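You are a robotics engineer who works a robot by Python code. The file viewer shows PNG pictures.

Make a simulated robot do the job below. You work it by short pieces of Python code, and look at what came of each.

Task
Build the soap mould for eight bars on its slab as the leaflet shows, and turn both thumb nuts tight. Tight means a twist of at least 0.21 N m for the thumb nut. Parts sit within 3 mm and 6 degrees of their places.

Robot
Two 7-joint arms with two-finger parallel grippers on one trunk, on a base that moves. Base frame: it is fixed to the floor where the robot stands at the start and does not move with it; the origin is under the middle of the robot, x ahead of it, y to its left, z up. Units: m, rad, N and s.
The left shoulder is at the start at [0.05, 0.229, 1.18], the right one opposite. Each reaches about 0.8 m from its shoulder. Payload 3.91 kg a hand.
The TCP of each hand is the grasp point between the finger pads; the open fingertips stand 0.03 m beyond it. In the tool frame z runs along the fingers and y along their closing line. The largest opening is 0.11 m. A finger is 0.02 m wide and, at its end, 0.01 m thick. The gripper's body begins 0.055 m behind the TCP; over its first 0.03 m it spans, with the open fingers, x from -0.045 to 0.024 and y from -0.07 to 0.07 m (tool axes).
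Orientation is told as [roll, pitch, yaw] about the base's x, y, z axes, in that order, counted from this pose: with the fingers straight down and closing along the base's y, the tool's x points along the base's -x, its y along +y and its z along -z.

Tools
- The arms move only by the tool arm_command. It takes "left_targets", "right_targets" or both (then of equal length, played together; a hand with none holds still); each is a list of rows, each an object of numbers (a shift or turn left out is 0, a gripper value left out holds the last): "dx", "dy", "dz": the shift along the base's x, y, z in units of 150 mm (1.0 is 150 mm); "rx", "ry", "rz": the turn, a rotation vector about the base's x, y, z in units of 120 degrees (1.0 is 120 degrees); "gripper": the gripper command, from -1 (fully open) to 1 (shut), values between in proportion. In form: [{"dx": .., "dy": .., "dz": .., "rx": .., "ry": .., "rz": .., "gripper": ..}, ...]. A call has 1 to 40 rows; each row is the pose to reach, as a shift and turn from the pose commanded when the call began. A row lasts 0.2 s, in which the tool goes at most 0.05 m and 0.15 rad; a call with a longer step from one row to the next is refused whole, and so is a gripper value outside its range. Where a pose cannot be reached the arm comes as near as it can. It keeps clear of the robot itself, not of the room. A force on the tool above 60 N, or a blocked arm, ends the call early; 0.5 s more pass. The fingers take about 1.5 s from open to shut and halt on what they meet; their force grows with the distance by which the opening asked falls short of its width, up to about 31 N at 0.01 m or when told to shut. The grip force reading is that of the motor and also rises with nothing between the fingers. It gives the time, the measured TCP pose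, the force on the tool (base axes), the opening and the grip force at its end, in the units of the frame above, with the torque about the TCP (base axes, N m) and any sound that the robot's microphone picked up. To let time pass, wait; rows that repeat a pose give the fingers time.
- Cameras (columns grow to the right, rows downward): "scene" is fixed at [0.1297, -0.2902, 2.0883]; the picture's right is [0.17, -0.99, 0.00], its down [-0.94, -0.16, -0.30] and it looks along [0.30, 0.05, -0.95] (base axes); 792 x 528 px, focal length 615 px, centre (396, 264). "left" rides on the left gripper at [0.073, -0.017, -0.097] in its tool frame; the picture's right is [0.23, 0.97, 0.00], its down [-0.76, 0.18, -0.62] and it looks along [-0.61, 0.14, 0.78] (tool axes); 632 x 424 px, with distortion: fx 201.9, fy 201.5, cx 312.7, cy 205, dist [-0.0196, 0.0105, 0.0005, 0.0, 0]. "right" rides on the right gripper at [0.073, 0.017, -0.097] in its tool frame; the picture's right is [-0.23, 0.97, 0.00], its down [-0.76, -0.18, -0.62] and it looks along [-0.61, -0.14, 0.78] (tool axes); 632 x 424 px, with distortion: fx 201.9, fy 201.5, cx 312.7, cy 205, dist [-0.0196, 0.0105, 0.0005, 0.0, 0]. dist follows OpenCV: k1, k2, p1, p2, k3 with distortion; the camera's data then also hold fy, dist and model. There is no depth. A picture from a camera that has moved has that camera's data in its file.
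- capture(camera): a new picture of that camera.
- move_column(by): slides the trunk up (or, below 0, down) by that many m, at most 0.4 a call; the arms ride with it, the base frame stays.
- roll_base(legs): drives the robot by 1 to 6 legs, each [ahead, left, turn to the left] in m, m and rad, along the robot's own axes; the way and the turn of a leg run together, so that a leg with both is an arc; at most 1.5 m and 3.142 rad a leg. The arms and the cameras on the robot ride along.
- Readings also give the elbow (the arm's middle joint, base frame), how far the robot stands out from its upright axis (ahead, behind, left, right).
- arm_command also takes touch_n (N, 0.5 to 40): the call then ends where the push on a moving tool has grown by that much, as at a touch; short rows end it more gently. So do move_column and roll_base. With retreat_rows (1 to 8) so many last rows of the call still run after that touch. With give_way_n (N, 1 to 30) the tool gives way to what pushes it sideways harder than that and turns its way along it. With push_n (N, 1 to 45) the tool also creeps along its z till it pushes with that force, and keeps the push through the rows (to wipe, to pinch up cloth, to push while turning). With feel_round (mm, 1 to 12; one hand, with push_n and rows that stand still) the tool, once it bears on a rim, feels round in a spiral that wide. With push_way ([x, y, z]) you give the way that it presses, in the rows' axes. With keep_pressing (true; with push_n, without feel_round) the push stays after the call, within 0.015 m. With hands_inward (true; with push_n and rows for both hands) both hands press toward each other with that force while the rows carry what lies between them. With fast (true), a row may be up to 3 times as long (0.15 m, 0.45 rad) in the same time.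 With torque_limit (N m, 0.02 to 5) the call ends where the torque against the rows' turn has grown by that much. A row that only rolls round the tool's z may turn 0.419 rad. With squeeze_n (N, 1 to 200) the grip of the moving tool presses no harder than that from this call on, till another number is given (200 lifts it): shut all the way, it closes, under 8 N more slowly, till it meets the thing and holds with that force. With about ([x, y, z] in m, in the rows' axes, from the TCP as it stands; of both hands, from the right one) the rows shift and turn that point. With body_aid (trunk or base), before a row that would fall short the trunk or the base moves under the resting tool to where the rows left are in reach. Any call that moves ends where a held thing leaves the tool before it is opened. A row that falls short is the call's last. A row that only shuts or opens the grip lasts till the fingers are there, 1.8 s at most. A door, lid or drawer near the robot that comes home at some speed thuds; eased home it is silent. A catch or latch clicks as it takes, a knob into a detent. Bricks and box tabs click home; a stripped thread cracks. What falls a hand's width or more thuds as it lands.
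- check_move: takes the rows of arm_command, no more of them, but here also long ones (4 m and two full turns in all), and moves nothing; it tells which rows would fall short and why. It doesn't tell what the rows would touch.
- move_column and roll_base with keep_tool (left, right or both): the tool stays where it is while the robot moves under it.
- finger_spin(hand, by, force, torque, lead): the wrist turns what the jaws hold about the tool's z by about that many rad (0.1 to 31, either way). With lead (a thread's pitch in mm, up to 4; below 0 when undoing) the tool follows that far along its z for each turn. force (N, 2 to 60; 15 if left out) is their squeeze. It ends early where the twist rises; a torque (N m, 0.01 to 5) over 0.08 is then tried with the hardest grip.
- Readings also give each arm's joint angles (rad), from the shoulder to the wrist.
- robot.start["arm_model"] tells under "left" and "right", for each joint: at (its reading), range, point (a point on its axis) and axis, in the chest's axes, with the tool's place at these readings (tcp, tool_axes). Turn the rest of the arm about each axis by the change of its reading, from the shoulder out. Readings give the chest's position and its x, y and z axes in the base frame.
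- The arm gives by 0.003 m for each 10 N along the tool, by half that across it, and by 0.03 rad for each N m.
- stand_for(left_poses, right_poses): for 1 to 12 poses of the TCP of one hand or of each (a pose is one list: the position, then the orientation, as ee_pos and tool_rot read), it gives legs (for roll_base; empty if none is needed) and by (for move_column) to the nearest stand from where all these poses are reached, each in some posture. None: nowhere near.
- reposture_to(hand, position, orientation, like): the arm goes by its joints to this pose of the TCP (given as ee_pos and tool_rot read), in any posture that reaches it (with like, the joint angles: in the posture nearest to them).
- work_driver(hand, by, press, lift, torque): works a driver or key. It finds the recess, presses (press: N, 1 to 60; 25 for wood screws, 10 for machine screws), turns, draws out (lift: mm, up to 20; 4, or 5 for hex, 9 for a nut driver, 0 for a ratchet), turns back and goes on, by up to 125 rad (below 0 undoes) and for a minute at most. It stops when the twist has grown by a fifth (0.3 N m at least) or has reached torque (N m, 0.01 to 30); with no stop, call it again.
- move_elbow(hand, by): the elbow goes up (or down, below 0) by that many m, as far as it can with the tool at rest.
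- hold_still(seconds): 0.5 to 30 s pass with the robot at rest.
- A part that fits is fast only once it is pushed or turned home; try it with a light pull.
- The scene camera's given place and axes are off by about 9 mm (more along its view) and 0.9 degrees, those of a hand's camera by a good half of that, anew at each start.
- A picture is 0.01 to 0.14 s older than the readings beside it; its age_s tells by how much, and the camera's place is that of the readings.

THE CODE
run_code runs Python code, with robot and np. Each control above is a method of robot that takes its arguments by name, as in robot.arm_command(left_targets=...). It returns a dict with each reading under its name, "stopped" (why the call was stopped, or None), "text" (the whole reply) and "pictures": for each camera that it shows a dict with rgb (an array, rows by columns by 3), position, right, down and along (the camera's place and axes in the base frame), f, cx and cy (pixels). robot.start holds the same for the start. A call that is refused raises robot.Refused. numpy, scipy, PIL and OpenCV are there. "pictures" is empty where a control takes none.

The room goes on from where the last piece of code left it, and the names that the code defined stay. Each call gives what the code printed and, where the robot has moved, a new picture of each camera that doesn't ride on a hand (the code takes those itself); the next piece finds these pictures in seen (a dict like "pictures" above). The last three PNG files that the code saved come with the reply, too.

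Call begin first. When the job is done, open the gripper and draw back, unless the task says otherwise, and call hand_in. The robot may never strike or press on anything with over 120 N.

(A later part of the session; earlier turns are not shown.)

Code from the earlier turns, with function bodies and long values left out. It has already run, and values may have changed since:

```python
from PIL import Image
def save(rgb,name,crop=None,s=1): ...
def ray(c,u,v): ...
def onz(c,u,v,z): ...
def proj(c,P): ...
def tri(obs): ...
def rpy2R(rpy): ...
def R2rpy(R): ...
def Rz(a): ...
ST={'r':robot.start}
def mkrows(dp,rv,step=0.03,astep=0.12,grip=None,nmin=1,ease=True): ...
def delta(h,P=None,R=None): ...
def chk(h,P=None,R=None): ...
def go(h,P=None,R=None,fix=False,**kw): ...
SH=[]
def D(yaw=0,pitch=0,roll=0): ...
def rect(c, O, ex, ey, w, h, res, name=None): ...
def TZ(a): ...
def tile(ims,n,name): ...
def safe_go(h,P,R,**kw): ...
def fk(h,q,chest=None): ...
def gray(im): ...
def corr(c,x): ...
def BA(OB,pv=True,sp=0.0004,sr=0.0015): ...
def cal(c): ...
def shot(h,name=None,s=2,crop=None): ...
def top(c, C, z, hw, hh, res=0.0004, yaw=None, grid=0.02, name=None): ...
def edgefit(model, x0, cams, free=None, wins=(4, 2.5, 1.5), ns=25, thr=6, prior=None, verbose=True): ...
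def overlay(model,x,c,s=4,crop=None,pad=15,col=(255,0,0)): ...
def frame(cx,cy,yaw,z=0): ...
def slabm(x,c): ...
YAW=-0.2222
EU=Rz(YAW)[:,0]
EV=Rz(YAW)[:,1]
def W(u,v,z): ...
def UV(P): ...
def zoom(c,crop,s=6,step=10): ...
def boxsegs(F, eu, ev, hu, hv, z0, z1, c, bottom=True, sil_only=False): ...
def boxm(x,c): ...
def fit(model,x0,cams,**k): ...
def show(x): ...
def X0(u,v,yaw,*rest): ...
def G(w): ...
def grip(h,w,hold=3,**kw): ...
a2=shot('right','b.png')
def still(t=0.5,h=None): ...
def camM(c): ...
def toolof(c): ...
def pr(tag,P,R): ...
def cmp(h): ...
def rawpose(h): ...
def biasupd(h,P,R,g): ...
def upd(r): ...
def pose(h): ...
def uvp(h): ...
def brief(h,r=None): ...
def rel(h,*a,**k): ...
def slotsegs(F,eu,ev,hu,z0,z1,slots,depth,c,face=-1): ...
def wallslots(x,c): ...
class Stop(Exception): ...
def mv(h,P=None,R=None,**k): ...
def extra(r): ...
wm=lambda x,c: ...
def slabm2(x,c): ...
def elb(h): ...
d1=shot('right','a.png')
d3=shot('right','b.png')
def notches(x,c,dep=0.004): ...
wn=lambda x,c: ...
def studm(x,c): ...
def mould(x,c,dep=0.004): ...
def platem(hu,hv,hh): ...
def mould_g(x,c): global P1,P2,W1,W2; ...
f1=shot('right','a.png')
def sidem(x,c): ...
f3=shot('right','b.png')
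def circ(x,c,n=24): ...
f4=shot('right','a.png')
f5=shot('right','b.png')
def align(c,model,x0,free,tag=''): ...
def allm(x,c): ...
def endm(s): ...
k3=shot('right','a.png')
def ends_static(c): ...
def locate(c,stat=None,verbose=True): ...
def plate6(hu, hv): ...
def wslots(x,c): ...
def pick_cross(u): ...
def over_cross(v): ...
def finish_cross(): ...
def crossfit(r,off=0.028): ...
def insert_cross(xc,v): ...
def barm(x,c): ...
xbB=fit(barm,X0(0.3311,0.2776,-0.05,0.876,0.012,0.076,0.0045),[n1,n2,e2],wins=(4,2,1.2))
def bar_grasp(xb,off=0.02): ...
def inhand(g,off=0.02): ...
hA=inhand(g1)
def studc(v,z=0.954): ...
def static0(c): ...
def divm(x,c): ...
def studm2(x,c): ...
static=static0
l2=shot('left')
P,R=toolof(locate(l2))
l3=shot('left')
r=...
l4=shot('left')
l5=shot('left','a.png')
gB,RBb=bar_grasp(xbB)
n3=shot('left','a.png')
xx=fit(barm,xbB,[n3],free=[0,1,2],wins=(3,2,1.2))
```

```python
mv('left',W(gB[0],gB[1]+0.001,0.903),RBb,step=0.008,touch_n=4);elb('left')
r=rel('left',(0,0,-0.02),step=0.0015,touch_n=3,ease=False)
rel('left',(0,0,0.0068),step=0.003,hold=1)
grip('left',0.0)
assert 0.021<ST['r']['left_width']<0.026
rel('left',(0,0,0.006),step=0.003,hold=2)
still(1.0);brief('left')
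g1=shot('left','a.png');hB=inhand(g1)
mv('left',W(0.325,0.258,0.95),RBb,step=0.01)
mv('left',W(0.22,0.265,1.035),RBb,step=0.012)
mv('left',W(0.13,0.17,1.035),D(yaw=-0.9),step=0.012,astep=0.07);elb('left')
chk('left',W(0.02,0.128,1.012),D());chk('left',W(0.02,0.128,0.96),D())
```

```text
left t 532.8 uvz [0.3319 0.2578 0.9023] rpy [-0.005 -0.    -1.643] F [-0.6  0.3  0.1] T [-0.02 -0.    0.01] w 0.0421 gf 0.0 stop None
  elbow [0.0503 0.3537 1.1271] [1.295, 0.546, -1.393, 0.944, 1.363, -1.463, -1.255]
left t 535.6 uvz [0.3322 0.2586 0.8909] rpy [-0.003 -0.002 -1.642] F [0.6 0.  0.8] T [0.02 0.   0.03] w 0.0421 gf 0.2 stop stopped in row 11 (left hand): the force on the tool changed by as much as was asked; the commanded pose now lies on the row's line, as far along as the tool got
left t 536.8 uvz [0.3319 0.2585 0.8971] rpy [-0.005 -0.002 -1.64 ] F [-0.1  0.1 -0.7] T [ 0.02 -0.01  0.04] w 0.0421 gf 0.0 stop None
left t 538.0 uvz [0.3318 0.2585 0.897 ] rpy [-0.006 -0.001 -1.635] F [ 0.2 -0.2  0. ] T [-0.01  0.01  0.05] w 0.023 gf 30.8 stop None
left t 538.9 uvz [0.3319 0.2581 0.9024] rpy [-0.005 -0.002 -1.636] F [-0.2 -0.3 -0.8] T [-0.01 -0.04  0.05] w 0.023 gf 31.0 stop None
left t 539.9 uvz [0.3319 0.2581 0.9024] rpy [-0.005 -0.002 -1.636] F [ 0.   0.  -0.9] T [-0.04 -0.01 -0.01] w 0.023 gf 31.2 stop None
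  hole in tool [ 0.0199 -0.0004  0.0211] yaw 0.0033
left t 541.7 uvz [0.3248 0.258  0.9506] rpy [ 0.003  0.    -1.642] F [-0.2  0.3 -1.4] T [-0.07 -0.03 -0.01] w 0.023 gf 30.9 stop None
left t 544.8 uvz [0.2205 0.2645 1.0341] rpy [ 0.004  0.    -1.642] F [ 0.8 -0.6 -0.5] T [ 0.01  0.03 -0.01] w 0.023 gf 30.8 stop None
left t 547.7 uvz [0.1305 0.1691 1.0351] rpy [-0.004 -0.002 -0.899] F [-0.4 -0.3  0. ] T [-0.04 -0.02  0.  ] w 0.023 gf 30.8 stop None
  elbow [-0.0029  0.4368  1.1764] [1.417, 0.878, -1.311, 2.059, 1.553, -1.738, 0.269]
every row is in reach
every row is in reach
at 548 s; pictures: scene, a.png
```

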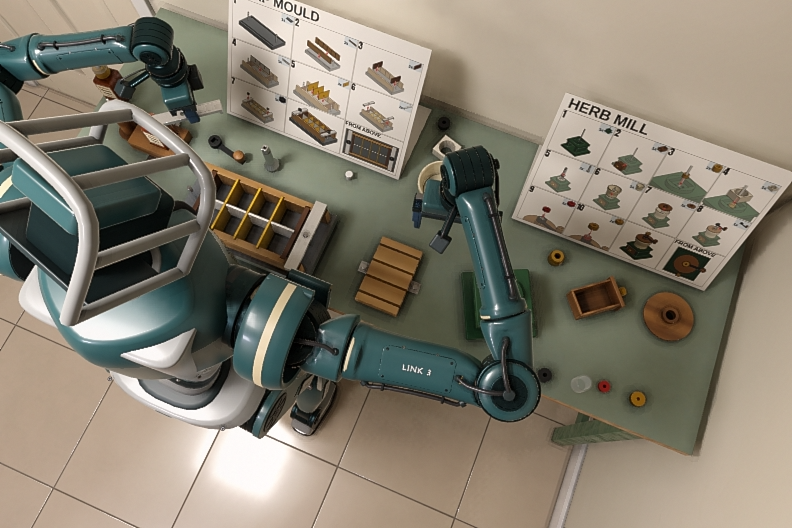

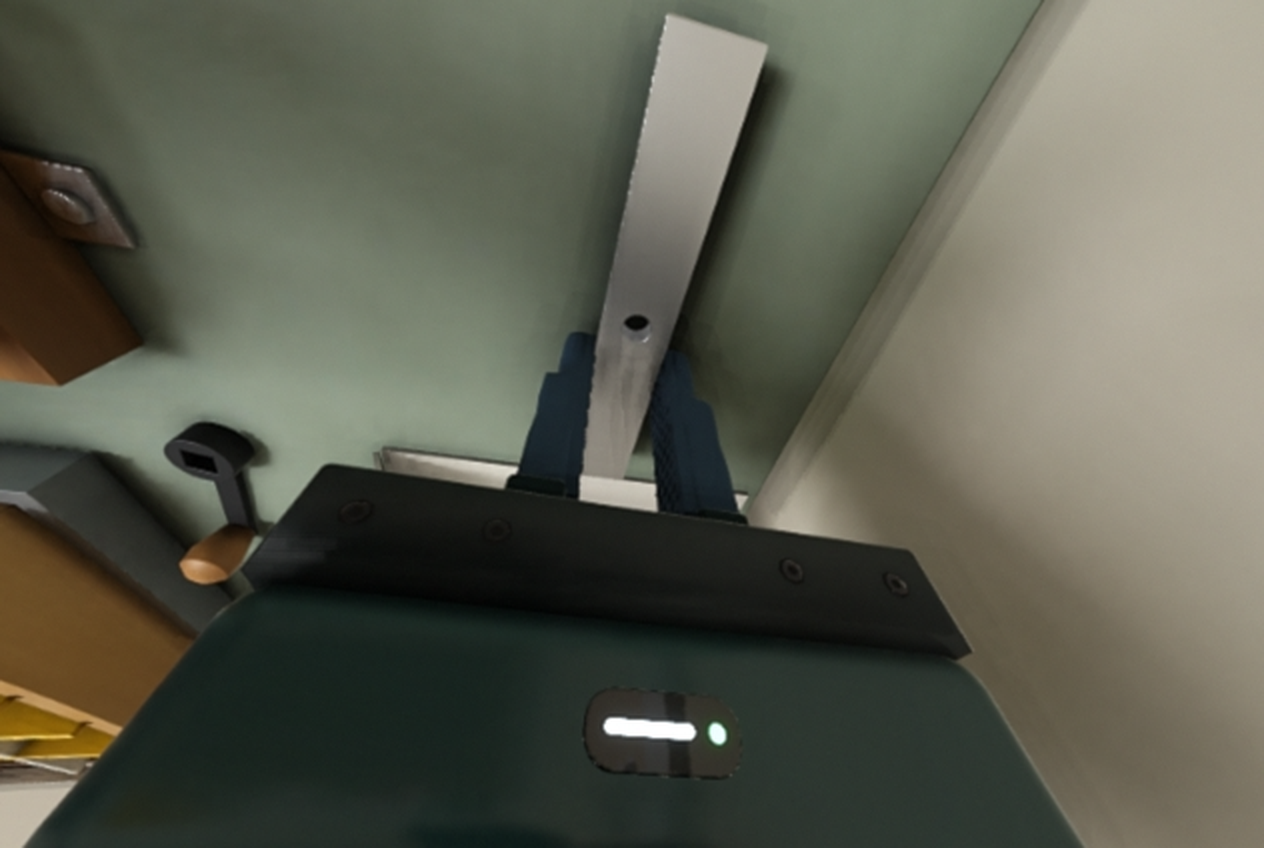

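```python
mv('left',W(0.02,0.128,1.015),D(),step=0.012,astep=0.07);elb('left')
mv('left',W(0.019,0.1285,0.990),D(),step=0.006,hold=1,touch_n=3)
l1=shot('left','a.png')
lc=locate(l1);P,R=toolof(lc);hq=UV(P+R@hB);print('hole top at',hq,R2rpy(R)-[0,0,YAW]);inhand(l1)
Image.fromarray(overlay(lambda x,c:static(c),None,lc,4,crop=(40,0,380,220))).save('t.png')
```

```text
left t 551.2 uvz [0.0196 0.128  1.0154] rpy [ 0.    -0.004  0.003] F [ 1.   0.3 -0.4] T [-0.01 -0.06 -0.02] w 0.023 gf 31.0 stop None
  elbow [0.0036 0.4264 1.1628] [1.395, 0.84, -1.363, 2.442, 1.55, -1.71, 1.592]
left t 552.9 uvz [0.0198 0.1289 0.9898] rpy [-0.004  0.004 -0.006] F [ 1.1 -0.3 -1.5] T [ 0.02 -0.05  0.01] w 0.023 gf 31.0 stop None
  locate left [-1.77  0.73  2.53] [ 2.4 -5.9  2.1]
hole top at [0.0002 0.128  0.9664] [-0.0061  0.0111 -0.0078]
  hole in tool [ 0.0198 -0.0003  0.0213] yaw 0.0012
at 553 s; pictures: scene, a.png, t.png
```

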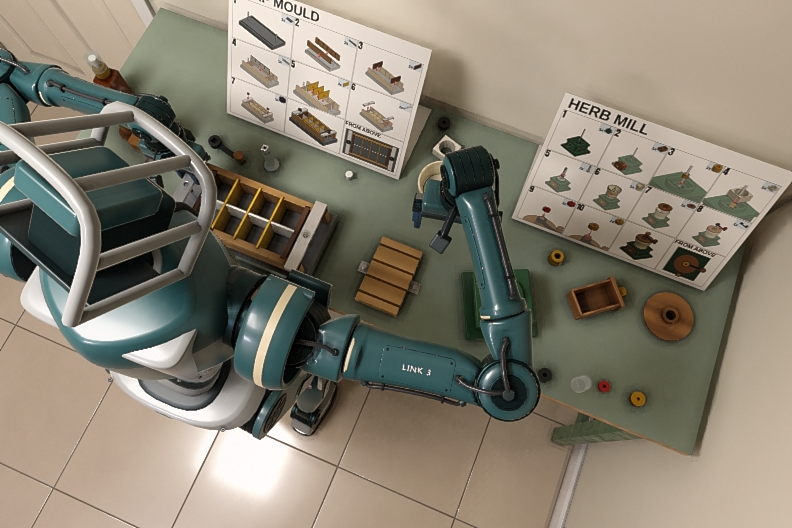

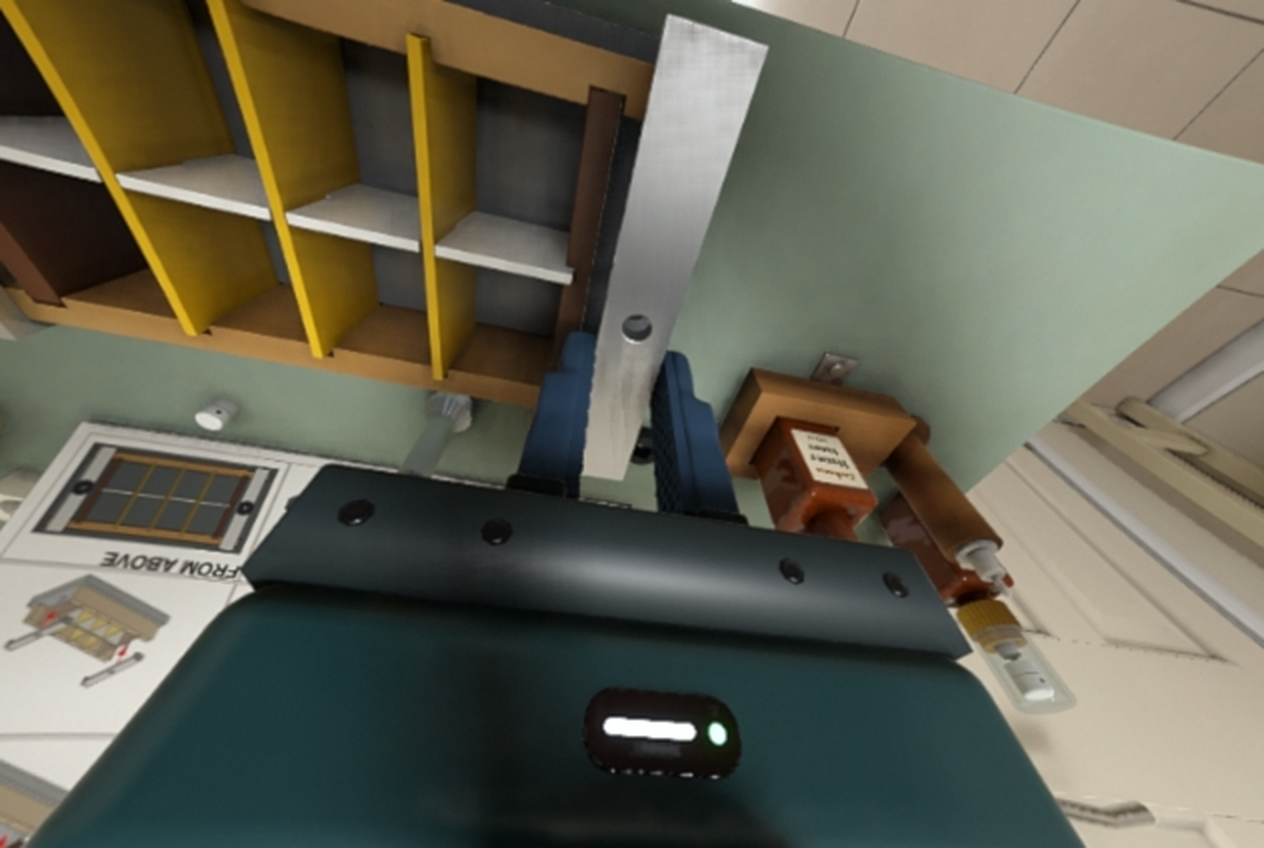

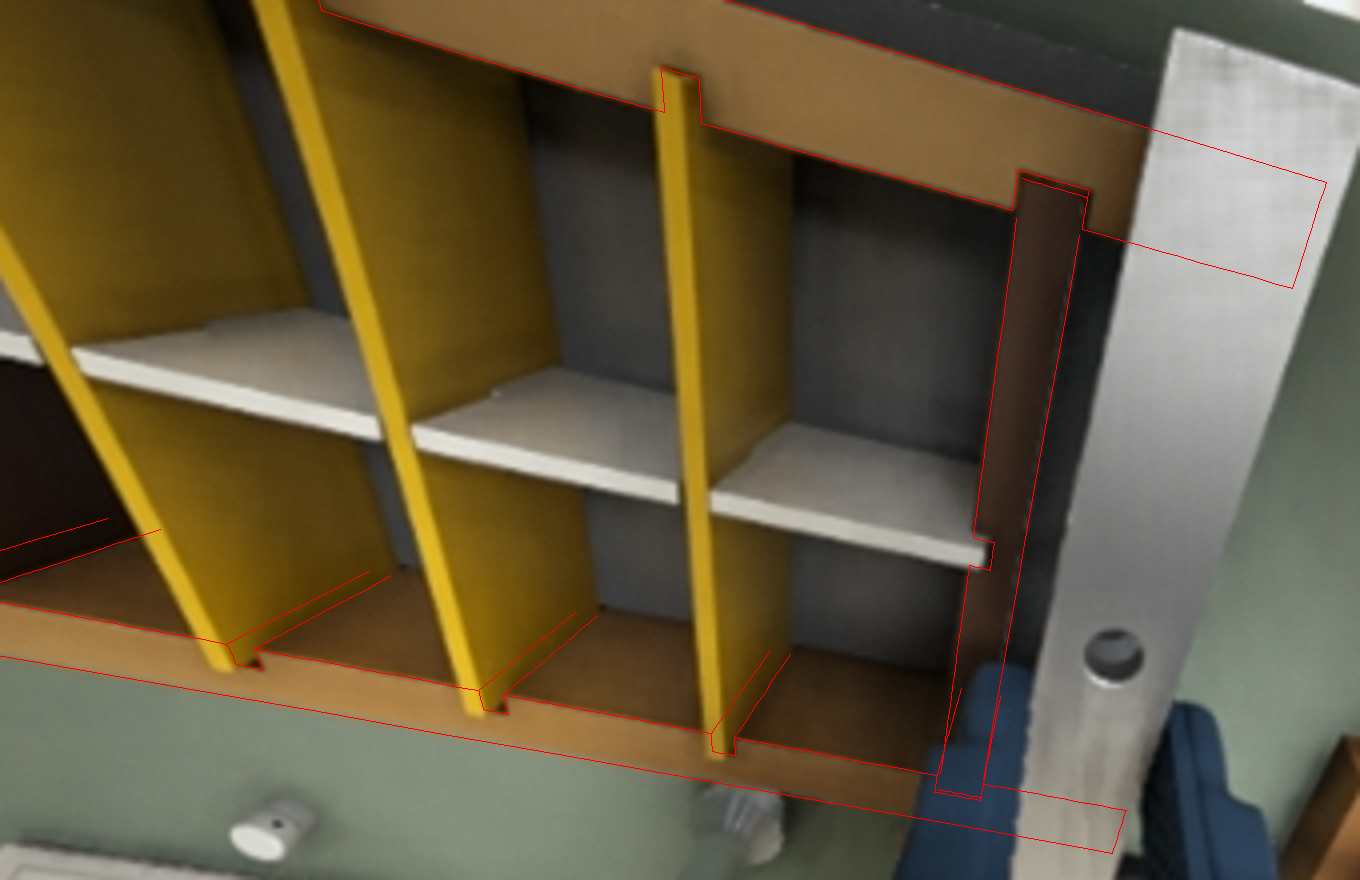

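```python
rel('left',EU*0.0004+EV*0.0001+np.array([0,0,-0.0015]),(0,0,0.004),hold=1)
l2=shot('left');P,R=toolof(locate(l2));print('hole top at',UV(P+R@hB))
r=rel('left',(0,0,-0.012),step=0.001,touch_n=3,ease=False)
l3=shot('left')
if not r['stopped']:
    r=rel('left',(0,0,-0.02),step=0.001,touch_n=4,ease=False)
l4=shot('left')
tile([zoom(c,(260,120,360,220),5) for c in (l2,l3,l4)],3,'t.png')
```

```text
left t 553.4 uvz [0.02   0.1288 0.9893] rpy [ 0.002  0.005 -0.   ] F [-0.2  0.5 -1.7] T [-0.03 -0.02 -0.02] w 0.023 gf 30.9 stop None
  locate left [-1.65  0.8   0.75] [ 2.  -9.9  0.6]
hole top at [0.0005 0.1277 0.9662]
left t 556.2 uvz [0.0203 0.1296 0.9765] rpy [0.    0.004 0.002] F [ 0.6 -0.2  0.3] T [ 0.   -0.02 -0.02] w 0.023 gf 31.1 stop None
left t 559.7 uvz [0.0197 0.1296 0.9652] rpy [0.001 0.004 0.   ] F [0.1 0.2 1.4] T [ 0.02 -0.07  0.03] w 0.023 gf 31.2 stop stopped in row 15 (left hand): the force on the tool changed by as much as was asked; the commanded pose now lies on the row's line, as far along as the tool got
at 560 s; pictures: scene, t.png
```

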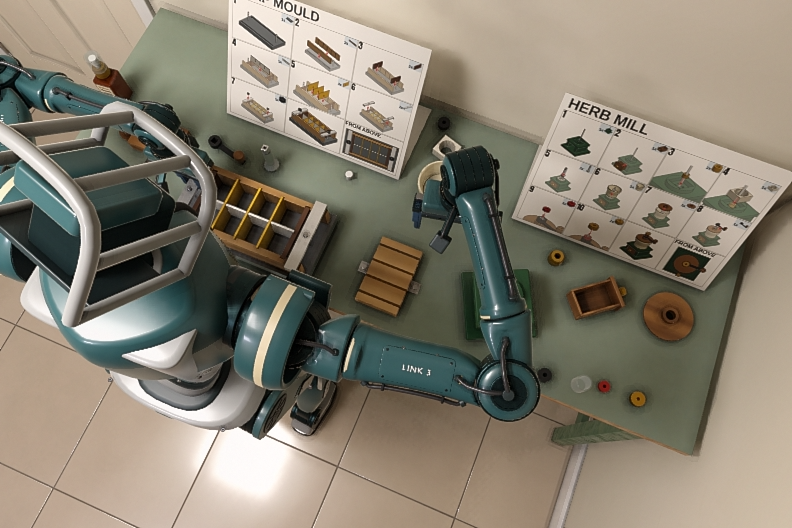

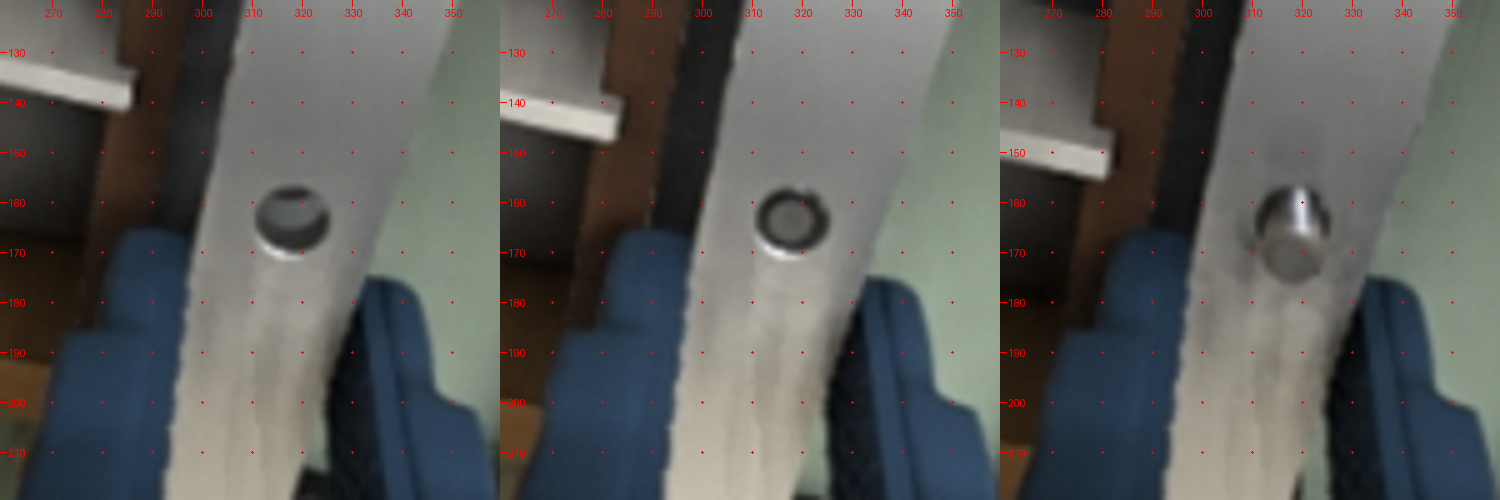

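```python
grip('left',0.034)
mv('left',W(0.02,0.129,1.05),step=0.012)
mv('left',W(0.06,0.20,1.13),D(yaw=-0.3))
P,R=toolof(f3)
for u,v in ((96,334),(513,289),(143,276),(465,229),(100,343),(505,300)):
    o,d=ray(f3,u,v);o=R.T@(o-P);d=R.T@d;print((u,v),o+d*(0.024-o[0])/d[0])
safe_go('right',W(0.27,-0.35,1.03),D(yaw=0.4,pitch=-0.2),grip=G(0.045),hold=2);elb('right')
q1=shot('right','a.png')
safe_go('right',W(0.33,-0.335,0.98),D(yaw=0.7,pitch=-0.5),hold=2);elb('right')
q2=shot('right','b.png')
```

```text
left t 560.7 uvz [0.0198 0.1296 0.9652] rpy [0.001 0.004 0.   ] F [-0.1  0.   0.3] T [ 0.02  0.   -0.01] w 0.0343 gf 0.0 stop None
left t 563.1 uvz [0.0205 0.1294 1.0497] rpy [0.002 0.004 0.001] F [ 0.4  0.2 -0.5] T [0.01 0.01 0.  ] w 0.0343 gf 0.1 stop None
left t 564.8 uvz [0.0592 0.2    1.1306] rpy [-0.003  0.    -0.303] F [-0.   0.2 -0.3] T [ 0.   -0.01  0.01] w 0.0343 gf 0.0 stop None
(96, 334) [ 0.024  -0.0525 -0.0762]
(513, 289) [ 0.024   0.0543 -0.0762]
(143, 276) [ 0.024  -0.0513 -0.0581]
(465, 229) [ 0.024   0.0548 -0.0583]
(100, 343) [ 0.024  -0.0486 -0.0787]
(505, 300) [ 0.024   0.0513 -0.0782]
right t 567.5 uvz [ 0.2689 -0.3509  1.0297] rpy [ 0.    -0.202  0.396] F [ 0.2 -0.5 -0.2] T [0.06 0.02 0.01] w 0.0448 gf 0.1 stop None
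  elbow [-0.035  -0.4995  1.2193] [1.684, 1.009, -1.681, 1.546, 1.604, -1.358, 0.14]
right t 569.2 uvz [ 0.3306 -0.3351  0.9786] rpy [ 0.001 -0.496  0.701] F [ 0.3  0.  -0.3] T [0.01 0.01 0.  ] w 0.0448 gf 0.1 stop None
  elbow [-0.0193 -0.4901  1.1796] [1.466, 0.953, -1.583, 1.349, 1.703, -0.993, -0.361]
at 569 s; pictures: scene, a.png, b.png
```

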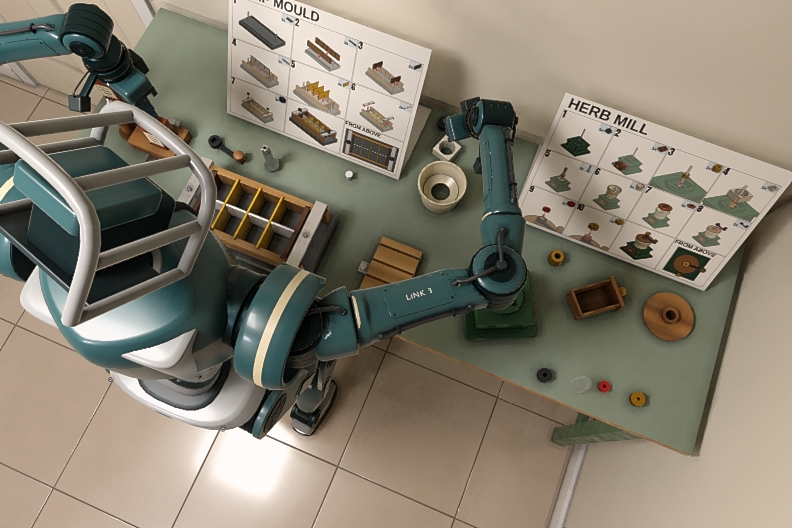

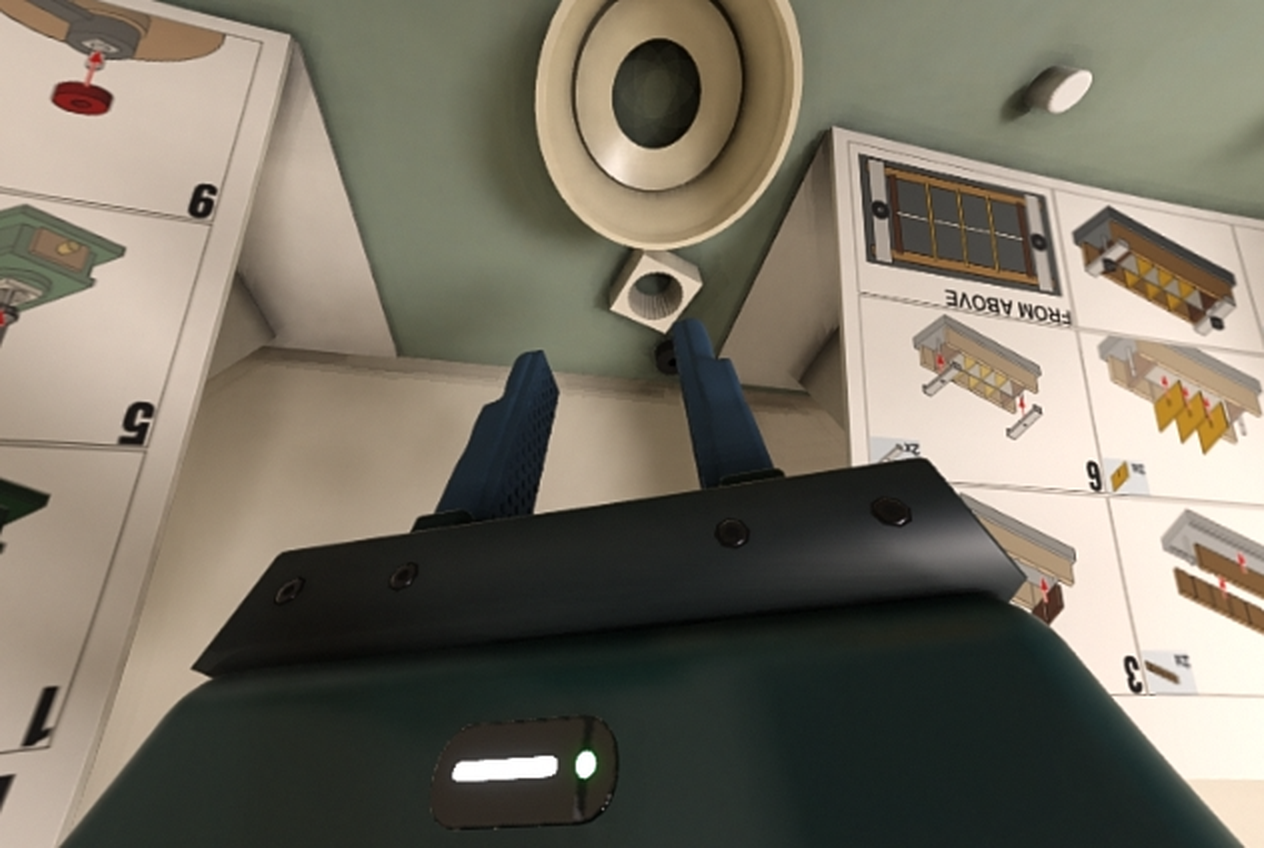

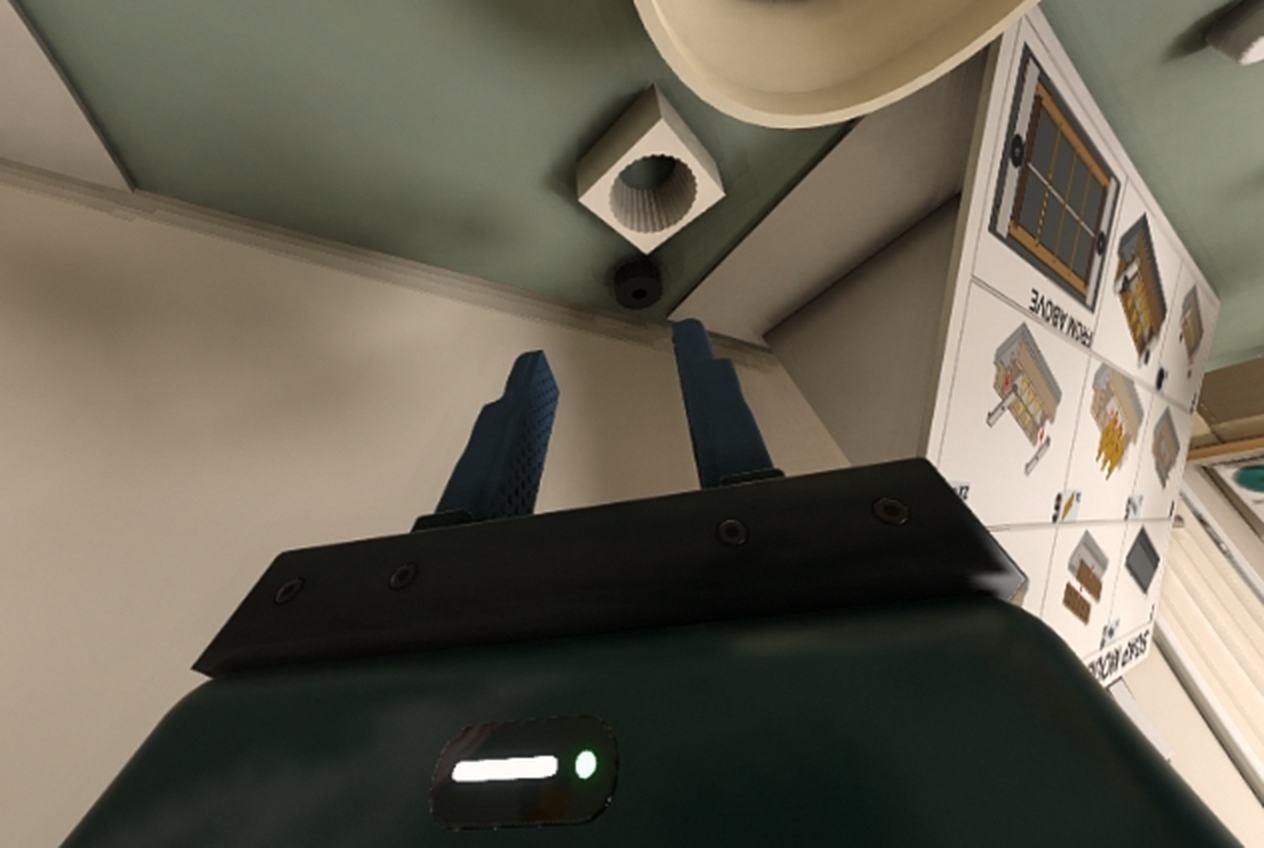

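```python
def nutm(x,c,n=16):
    # x: cx,cy,ztop,r,rhole,height
    P=np.array([x[0],x[1],x[2]]);d=c['position']-P;d[2]=0;d/=np.linalg.norm(d)+1e-9;nn=np.array([-d[1],d[0],0]);S=[]
    a=np.linspace(-np.pi/2,np.pi/2,9);dz=np.array([0,0,x[5]])
    Q=[P-d*x[3]*np.cos(t)+nn*x[3]*np.sin(t) for t in a];S+=[(Q[i],Q[i+1]) for i in range(8)]
    Q=[P-dz+d*x[3]*np.cos(t)+nn*x[3]*np.sin(t) for t in a];S+=[(Q[i],Q[i+1]) for i in range(8)]
    S+=[(P+s*nn*x[3],P+s*nn*x[3]-dz) for s in (1,-1)]
    a=np.linspace(0,2*np.pi,9);Q=[P+x[4]*(d*np.cos(t)+nn*np.sin(t)) for t in a];S+=[(Q[i],Q[i+1]) for i in range(8)]
    return S
def gam(c,g=0.5):
    d={k:v for k,v in c.items() if k not in('lin','viscache')};d['rgb']=(255*(c['rgb']/255.)**g).astype(np.uint8);return d
n2c=[gam(c) for c in (q2,f5,f4,f3,a2,k3)]
xn2=fit(nutm,[*W(0.384,-0.279,0)[:2],0.875,0.014,0.004,0.014],n2c[:4],wins=(3,2,1.2),thr=4);print(UV(xn2[:3]),xn2[3:])
n1c=[gam(c) for c in (d1,d3,f1)]
xn1=fit(nutm,[*W(-0.0646,-0.6653,0)[:2],0.876,0.014,0.004,0.014],n1c,wins=(3,2,1.2),thr=4);print(UV(xn1[:3]),xn1[3:])
tile([overlay(nutm,xn2,c,300,pad=8) for c in n2c[:4]]+[overlay(nutm,xn1,c,300,pad=8) for c in n1c],4,'t.png')
def boxe(P,R,lo,hi):
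    S=[]
    for ax in range(3):
        o=[i for i in range(3) if i!=ax]
        for a in (lo,hi):
            for b in (lo,hi):
                A=np.zeros(3);A[o[0]]=a[o[0]];A[o[1]]=b[o[1]];B=A.copy();A[ax]=lo[ax];B[ax]=hi[ax];S.append((P+R@A,P+R@B))
    return S
Ls=[c for c in SH if c.get('hand')=='left' and abs(UV(c['tcp'])[1]-0.1887)<0.003][0]
Rs=SH[Ls['id']+1];P,R=toolof(Rs)
gm=lambda x,c: boxe(P,R,[-0.024,-0.056,-0.078],[0.024,0.056,-0.056])+boxe(P,R,[-0.045,-0.03,-0.115],[-0.024,0.03,-0.06])+boxe(P,R,[-0.024,-0.056,-0.125],[0.024,0.056,-0.078])
Image.fromarray(overlay(gm,None,gam(Ls,0.7),5,crop=(0,80,200,330))).save('t2.png')
print('block',[UV(onz(q2,u,v,0.885)) for u,v in ((323,127),(362.5,97),(331,58),(289,99))],UV(tri([(q2,323,127),(f4,456,186),(q1,332,167)])[0]))
print('leaflet base corner',UV(onz(q2,334,159.5,0.862)),'table edge',UV(onz(q2,200,122,0.861)))
```

```text
n 220 med res 0.4 x [ 0.8648 -0.2873  0.8746  0.0137  0.0041  0.0124]
[ 0.3822 -0.2796  0.8746] [0.0137 0.0041 0.0124]
n 149 med res 0.241 x [ 0.3447 -0.564   0.8746  0.0138  0.0043  0.0121]
[-0.0641 -0.6641  0.8746] [0.0138 0.0043 0.0121]
block [array([ 0.3475, -0.2968,  0.885 ]), array([ 0.3062, -0.2835,  0.885 ]), array([ 0.2923, -0.3244,  0.885 ]), array([ 0.333 , -0.3381,  0.885 ])] [ 0.3485 -0.296   0.8856]
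leaflet base corner [ 0.4104 -0.2365  0.862 ] table edge [ 0.4094 -0.4004  0.861 ]
at 569 s; pictures: t.png, t2.png
```

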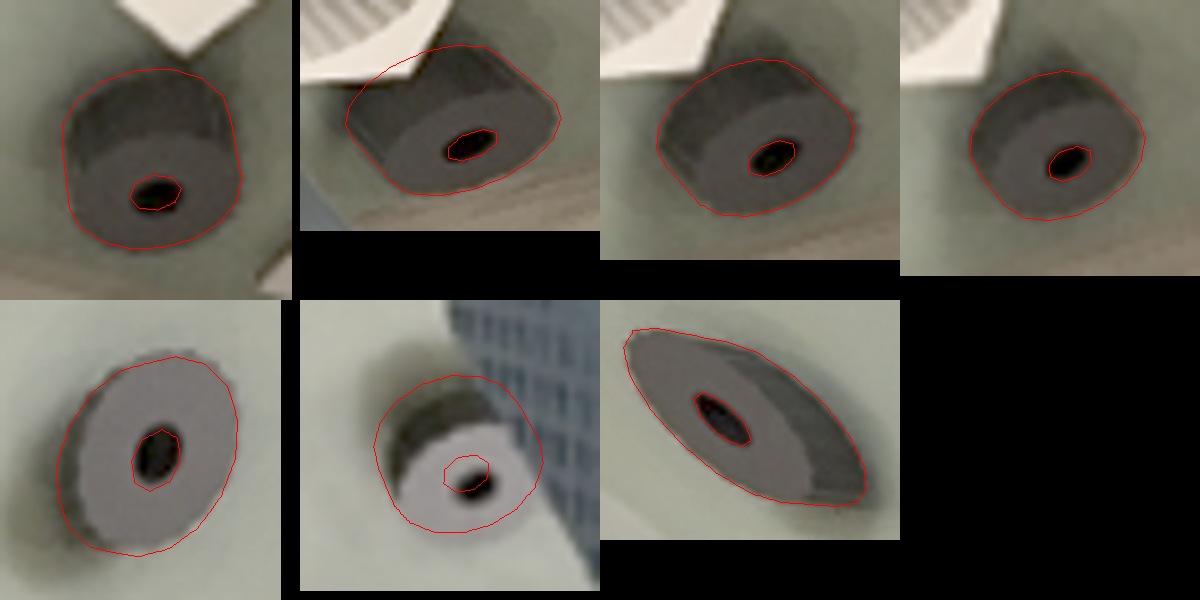

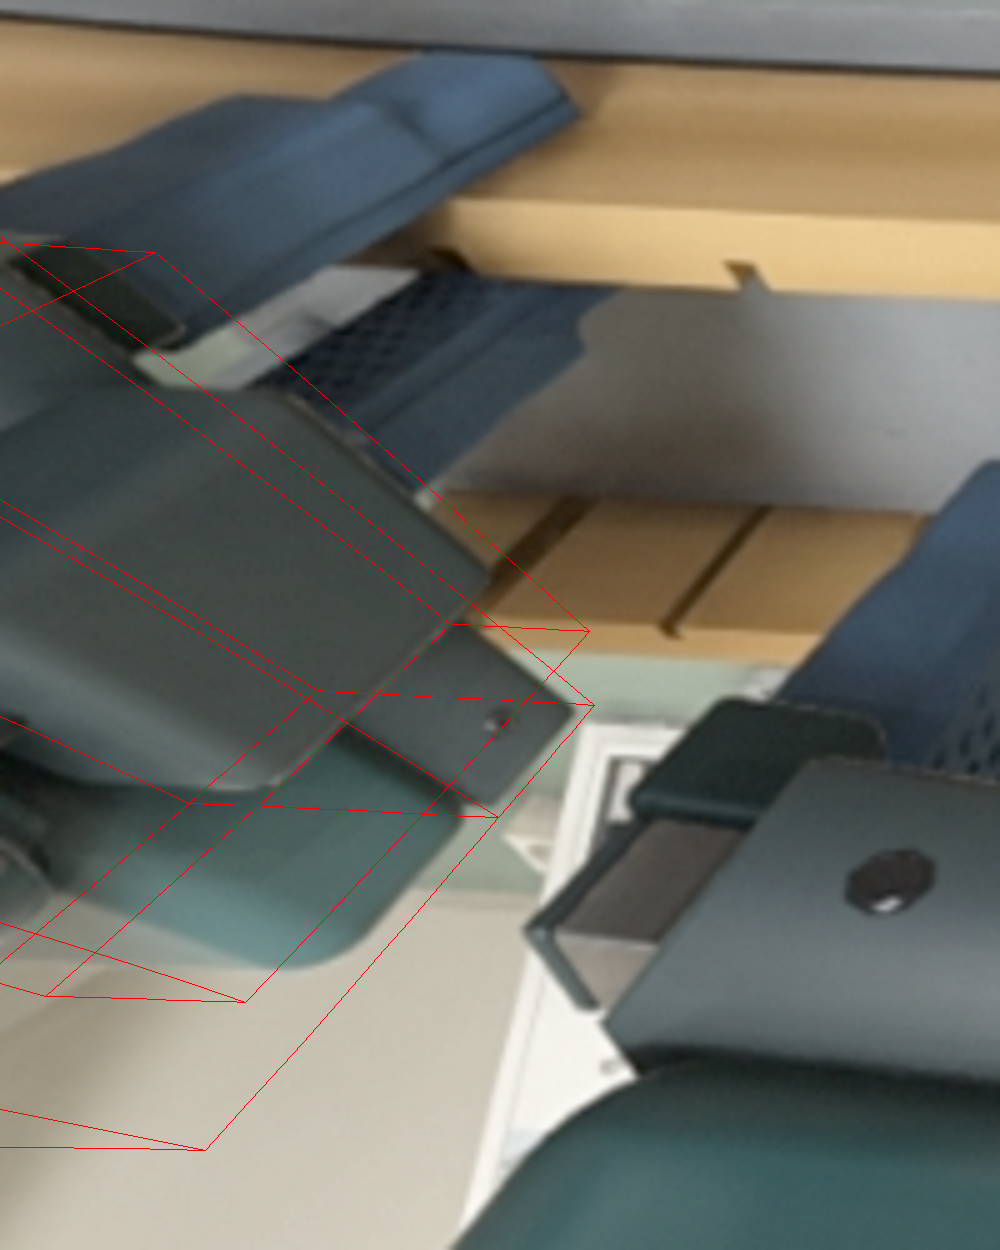

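```python
def boxpts(lo,hi,n=7):
    g=[np.linspace(lo[i],hi[i],n) for i in range(3)];return np.stack(np.meshgrid(*g),-1).reshape(-1,3)
def handpts(w):
    parts={}
    parts['finger']=np.concatenate([boxpts([-0.01,s*w/2,0.008],[0.01,s*(w/2+0.01),0.03]) for s in (1,-1)]+[boxpts([-0.011,s*w/2,-0.055],[0.011,s*(w/2+0.018),0.008]) for s in (1,-1)])
    parts['body']=np.concatenate([boxpts([-0.024,-0.056,-0.125],[0.024,0.056,-0.055],9),boxpts([-0.046,-0.025,-0.115],[-0.024,0.025,-0.055])])
    a=np.linspace(0,2*np.pi,16);parts['wrist']=np.array([[0.05*np.cos(t),0.05*np.sin(t),z] for t in a for z in np.linspace(-0.25,-0.125,6)])
    parts['cam']=boxpts([0.055,-0.003,-0.135],[0.108,0.045,-0.08])
    return parts
Bc=np.array([0.3198,-0.3107]);Ba=np.arctan2(0.0133,-0.0413)
def clear(Q):
    u,v,z=Q.T;out={}
    out['wall']=(0.415-u).min()
    def leaf(dv):
        front=-(u-0.216-(z-0.861)*0.58)*0.865
        return np.hypot(np.maximum(dv,0),np.maximum(front,0))+np.minimum(np.maximum(dv,front),0)
    out['soap']=leaf(-0.238-v).min();out['herb']=leaf(v+0.493).min()
    dr=np.hypot(u-0.2167,v+0.335)-0.051;dz=z-0.929
    out['funnel']=(np.hypot(np.maximum(dr,0),np.maximum(dz,0))+np.minimum(np.maximum(dr,dz),0)).min()
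    L=(Q[:,:2]-Bc)@Rz(Ba)[:2,:2];d=np.c_[np.abs(L)-0.022,z-0.886]
    out['block']=(np.linalg.norm(np.maximum(d,0),axis=1)+np.minimum(d.max(1),0)).min()
    return out
def nutpose(psi,th,nuv=(0.3822,-0.2796),back=0.0):
    R=rpy2R([0,-th,psi]);tip=np.array([nuv[0]+0.003*np.cos(psi),nuv[1]+0.003*np.sin(psi),0.8612+0.002+0.01*np.sin(th)])
    return tip-R[:,2]*(0.03+back),R
hp=handpts(0.038);allp=np.concatenate(list(hp.values()));res_=[]
for psi in np.arange(0,1.6,0.1):
    for th in np.arange(0.1,0.9,0.05):
        P,R=nutpose(psi,th);c=clear(allp@R.T+P);cb=clear(np.concatenate([hp['body'],hp['wrist'],hp['cam']])@R.T+P)
        res_.append((min(c.values()),min(cb.values()),psi,th,c))
res_.sort(key=lambda t:-min(t[0]+0.004,t[1]))
for t in res_[:10]: print(np.round(t[:4],4),{k:round(v,4) for k,v in t[4].items()})
```

```text
[0.0032 0.01   1.     0.85  ] {'wall': np.float64(0.0032), 'soap': np.float64(0.0179), 'herb': np.float64(0.0158), 'funnel': np.float64(0.0121), 'block': np.float64(0.0044)}
[0.003 0.008 1.    0.8  ] {'wall': np.float64(0.003), 'soap': np.float64(0.0175), 'herb': np.float64(0.0202), 'funnel': np.float64(0.0134), 'block': np.float64(0.0051)}
[0.0028 0.0059 1.     0.75  ] {'wall': np.float64(0.0028), 'soap': np.float64(0.0172), 'herb': np.float64(0.0262), 'funnel': np.float64(0.0133), 'block': np.float64(0.0059)}
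[0.0026 0.0037 1.     0.7   ] {'wall': np.float64(0.0026), 'soap': np.float64(0.017), 'herb': np.float64(0.0331), 'funnel': np.float64(0.0133), 'block': np.float64(0.0069)}
[0.0016 0.0016 1.1    0.8   ] {'wall': np.float64(0.0016), 'soap': np.float64(0.0196), 'herb': np.float64(0.0049), 'funnel': np.float64(0.0213), 'block': np.float64(0.0031)}
[0.0015 0.0015 1.     0.65  ] {'wall': np.float64(0.0015), 'soap': np.float64(0.0167), 'herb': np.float64(0.0399), 'funnel': np.float64(0.0133), 'block': np.float64(0.008)}
[-0.0002 -0.0002  1.1     0.75  ] {'wall': np.float64(-0.0002), 'soap': np.float64(0.0193), 'herb': np.float64(0.01), 'funnel': np.float64(0.0244), 'block': np.float64(0.0038)}
[-0.0005 -0.0005  0.7     0.35  ] {'wall': np.float64(-0.0005), 'soap': np.float64(0.0011), 'herb': np.float64(0.1127), 'funnel': np.float64(0.0039), 'block': np.float64(0.0225)}
[-0.0007 -0.0007  1.      0.6   ] {'wall': np.float64(-0.0007), 'soap': np.float64(0.0165), 'herb': np.float64(0.0468), 'funnel': np.float64(0.0133), 'block': np.float64(0.0093)}
[-0.0008 -0.0008  0.9     0.5   ] {'wall': np.float64(-0.0007), 'soap': np.float64(0.0143), 'herb': np.float64(0.0739), 'funnel': np.float64(-0.0008), 'block': np.float64(0.0138)}
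at 569 s; pictures: none, as the robot has not moved
```

```python
Rw=D(yaw=0.0,pitch=-0.65)
P0_=np.array([0.37,-0.375,1.03])
print(clear(allp@rpy2R([0,-0.65,0]).T+P0_),clear(allp@rpy2R([0,-0.65,0]).T+P0_+[0.04,0,0]))
mv('right',W(0.33,-0.36,1.02),D(yaw=0.3,pitch=-0.6),grip=G(0.02))
mv('right',W(*P0_),Rw,step=0.012,hold=1);elb('right')
r=rel('right',EU*0.05,step=0.0015,touch_n=2,ease=False)
P,R=pose('right');print('finger reach u',(np.array([UV(P+R@q) for q in handpts(0.02)['finger']])[:,0]).max())
rel('right',-EU*0.04,step=0.015)
```

```text
{'wall': np.float64(0.018883569842428227), 'soap': np.float64(0.08100000000000002), 'herb': np.float64(0.062), 'funnel': np.float64(0.09932657206443207), 'block': np.float64(0.1231072360892214)} {'wall': np.float64(-0.021116430157571753), 'soap': np.float64(0.08100000000000002), 'herb': np.float64(0.062), 'funnel': np.float64(0.09964696789919432), 'block': np.float64(0.14188498674875794)}
right t 570.9 uvz [ 0.3303 -0.3607  1.0205] rpy [-0.006 -0.603  0.306] F [-0.2 -0.4 -0.1] T [-0.01  0.01  0.  ] w 0.0201 gf 0.0 stop None
right t 572.3 uvz [ 0.3701 -0.374   1.0294] rpy [ 0.007 -0.652 -0.003] F [-0.9 -0.   0. ] T [-0.03 -0.02  0.  ] w 0.0201 gf 0.0 stop None
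  elbow [-0.0192 -0.4917  1.1947] [1.539, 0.96, -1.585, 1.431, 1.22, -0.958, 0.586]
right t 579.0 uvz [ 0.4123 -0.3748  1.0295] rpy [ 0.007 -0.652 -0.004] F [-1.2 -0.5  0.2] T [-0.03 -0.01  0.03] w 0.02 gf 0.0 stop stopped in row 31 (right hand): the force on the tool changed by as much as was asked; the commanded pose now lies on the row's line, as far along as the tool got
finger reach u 0.43841411685875104
right t 580.3 uvz [ 0.3721 -0.3741  1.0299] rpy [ 0.008 -0.653 -0.005] F [0.4 0.8 0.5] T [0.02 0.04 0.04] w 0.0201 gf 0.0 stop None
at 580 s; pictures: scene
```

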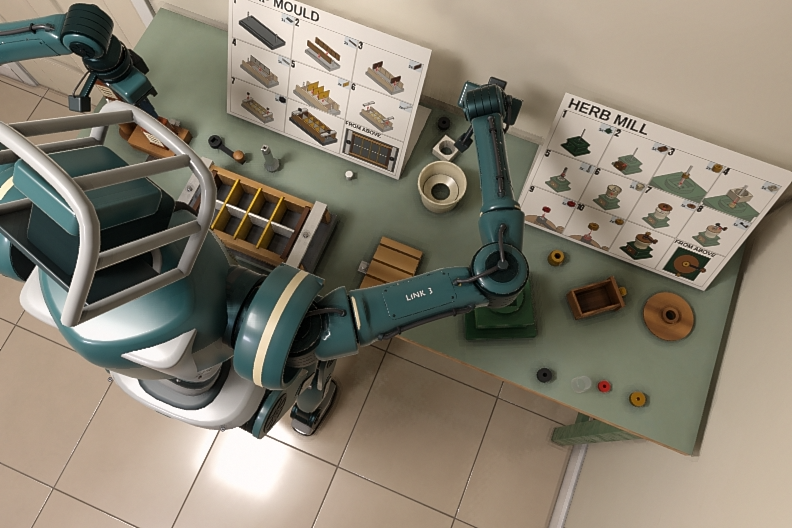

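```python
_clear=clear
def clear(Q):
    o=_clear(Q);o['wall']+=0.019;return o
res_=[]
hp=handpts(0.040);allp=np.concatenate(list(hp.values()))
for psi in np.arange(0,1.6,0.05):
    for th in np.arange(0.0,0.8,0.05):
        P,R=nutpose(psi,th);c=clear(allp@R.T+P)
        res_.append((min(c.values()),psi,th,c))
res_.sort(key=lambda t:-t[0])
for t in res_[:10]: print(np.round(t[:3],4),{k:round(float(v),4) for k,v in t[3].items()})
```

```text
[0.012 1.    0.5  ] {'wall': 0.0137, 'soap': 0.0155, 'herb': 0.0626, 'funnel': 0.0133, 'block': 0.012}
[0.0114 1.     0.45  ] {'wall': 0.0114, 'soap': 0.0153, 'herb': 0.0713, 'funnel': 0.0134, 'block': 0.0134}
[0.0111 1.05   0.5   ] {'wall': 0.0115, 'soap': 0.0165, 'herb': 0.0579, 'funnel': 0.02, 'block': 0.0111}
[0.0106 1.     0.55  ] {'wall': 0.016, 'soap': 0.0157, 'herb': 0.0544, 'funnel': 0.0133, 'block': 0.0106}
[0.0097 1.05   0.55  ] {'wall': 0.0137, 'soap': 0.0167, 'herb': 0.0489, 'funnel': 0.02, 'block': 0.0097}
[0.0095 1.1    0.5   ] {'wall': 0.0095, 'soap': 0.0175, 'herb': 0.0542, 'funnel': 0.0264, 'block': 0.0101}
[0.0094 1.05   0.45  ] {'wall': 0.0094, 'soap': 0.0163, 'herb': 0.0674, 'funnel': 0.0201, 'block': 0.0125}
[0.0092 1.     0.6   ] {'wall': 0.0183, 'soap': 0.0159, 'herb': 0.0468, 'funnel': 0.0133, 'block': 0.0092}
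[0.009 1.    0.4  ] {'wall': 0.009, 'soap': 0.0151, 'herb': 0.0765, 'funnel': 0.0134, 'block': 0.0148}
[0.0086 1.1    0.55  ] {'wall': 0.0114, 'soap': 0.0177, 'herb': 0.0445, 'funnel': 0.0264, 'block': 0.0086}
at 580 s; pictures: none, as the robot has not moved
```

```python
Pn,Rn=nutpose(1.02,0.5);Rn=Rz(YAW)@Rn
print(Pn)
for dz in (0.12,0.08,0.04,0.02,0): print(dz,{k:round(float(v),4) for k,v in clear(allp@(Rz(-YAW)@Rn).T+Pn+[0,0,dz]).items()})
mv('right',W(0.32,-0.35,1.03),D(yaw=0.6,pitch=-0.55),grip=G(0.04))
r=upd(robot.move_elbow(hand='right',by=0.04));elb('right')
mv('right',W(Pn[0]-0.015,Pn[1]-0.015,Pn[2]+0.11),Rn,step=0.015,hold=1);elb('right')
chk('right',W(*Pn),Rn)
mv('right',W(Pn[0],Pn[1],Pn[2]+0.04),Rn,step=0.008,touch_n=3,hold=1);elb('right')
q3=shot('right','a.png')
xx=fit(nutm,xn2,[gam(q3)],free=[0,1],wins=(3,2,1.2),thr=4);print(UV(xx[:3]));pr('cam',*toolof(q3))
```

```text
[ 0.3762 -0.2893  0.8943]
0.12 {'wall': 0.0128, 'soap': 0.0159, 'herb': 0.0783, 'funnel': 0.1051, 'block': 0.1008}
0.08 {'wall': 0.0128, 'soap': 0.0159, 'herb': 0.0697, 'funnel': 0.0659, 'block': 0.0632}
0.04 {'wall': 0.0128, 'soap': 0.0159, 'herb': 0.0662, 'funnel': 0.0291, 'block': 0.0318}
0.02 {'wall': 0.0128, 'soap': 0.0159, 'herb': 0.0647, 'funnel': 0.0173, 'block': 0.0222}
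0 {'wall': 0.0128, 'soap': 0.0159, 'herb': 0.0606, 'funnel': 0.016, 'block': 0.0116}
right t 582.4 uvz [ 0.3199 -0.35    1.0298] rpy [-0.005 -0.548  0.604] F [ 0.1 -0.3 -0.6] T [-0.01 -0.02  0.  ] w 0.0399 gf 0.1 stop None
  elbow [-0.0427 -0.5058  1.1841] [1.478, 1.049, -1.464, 1.47, 1.627, -1.054, -0.209]
right t 585.2 uvz [ 0.3614 -0.3047  1.0043] rpy [ 0.    -0.497  1.022] F [-1.   0.1  0.5] T [ 0.04 -0.04 -0.01] w 0.0399 gf 0.1 stop None
  elbow [ 0.0196 -0.4501  1.1729] [1.431, 0.759, -1.405, 1.059, 1.796, -1.218, -0.792]
every row is in reach
right t 588.9 uvz [ 0.3764 -0.2895  0.9345] rpy [-0.001 -0.498  1.022] F [-0.7  0.3  0.7] T [0.01 0.   0.01] w 0.0399 gf 0.1 stop None
  elbow [ 0.0358 -0.4212  1.1399] [1.339, 0.653, -1.442, 0.911, 1.813, -1.105, -0.881]
n 59 med res 0.297 x [ 0.8641 -0.2866  0.8746  0.0137  0.0041  0.0124]
[ 0.3814 -0.2791  0.8746]
  cam   [ 0.3761 -0.2897  0.9341] [ 0.0004 -0.5003  1.022 ]
at 589 s; pictures: scene, a.png
```

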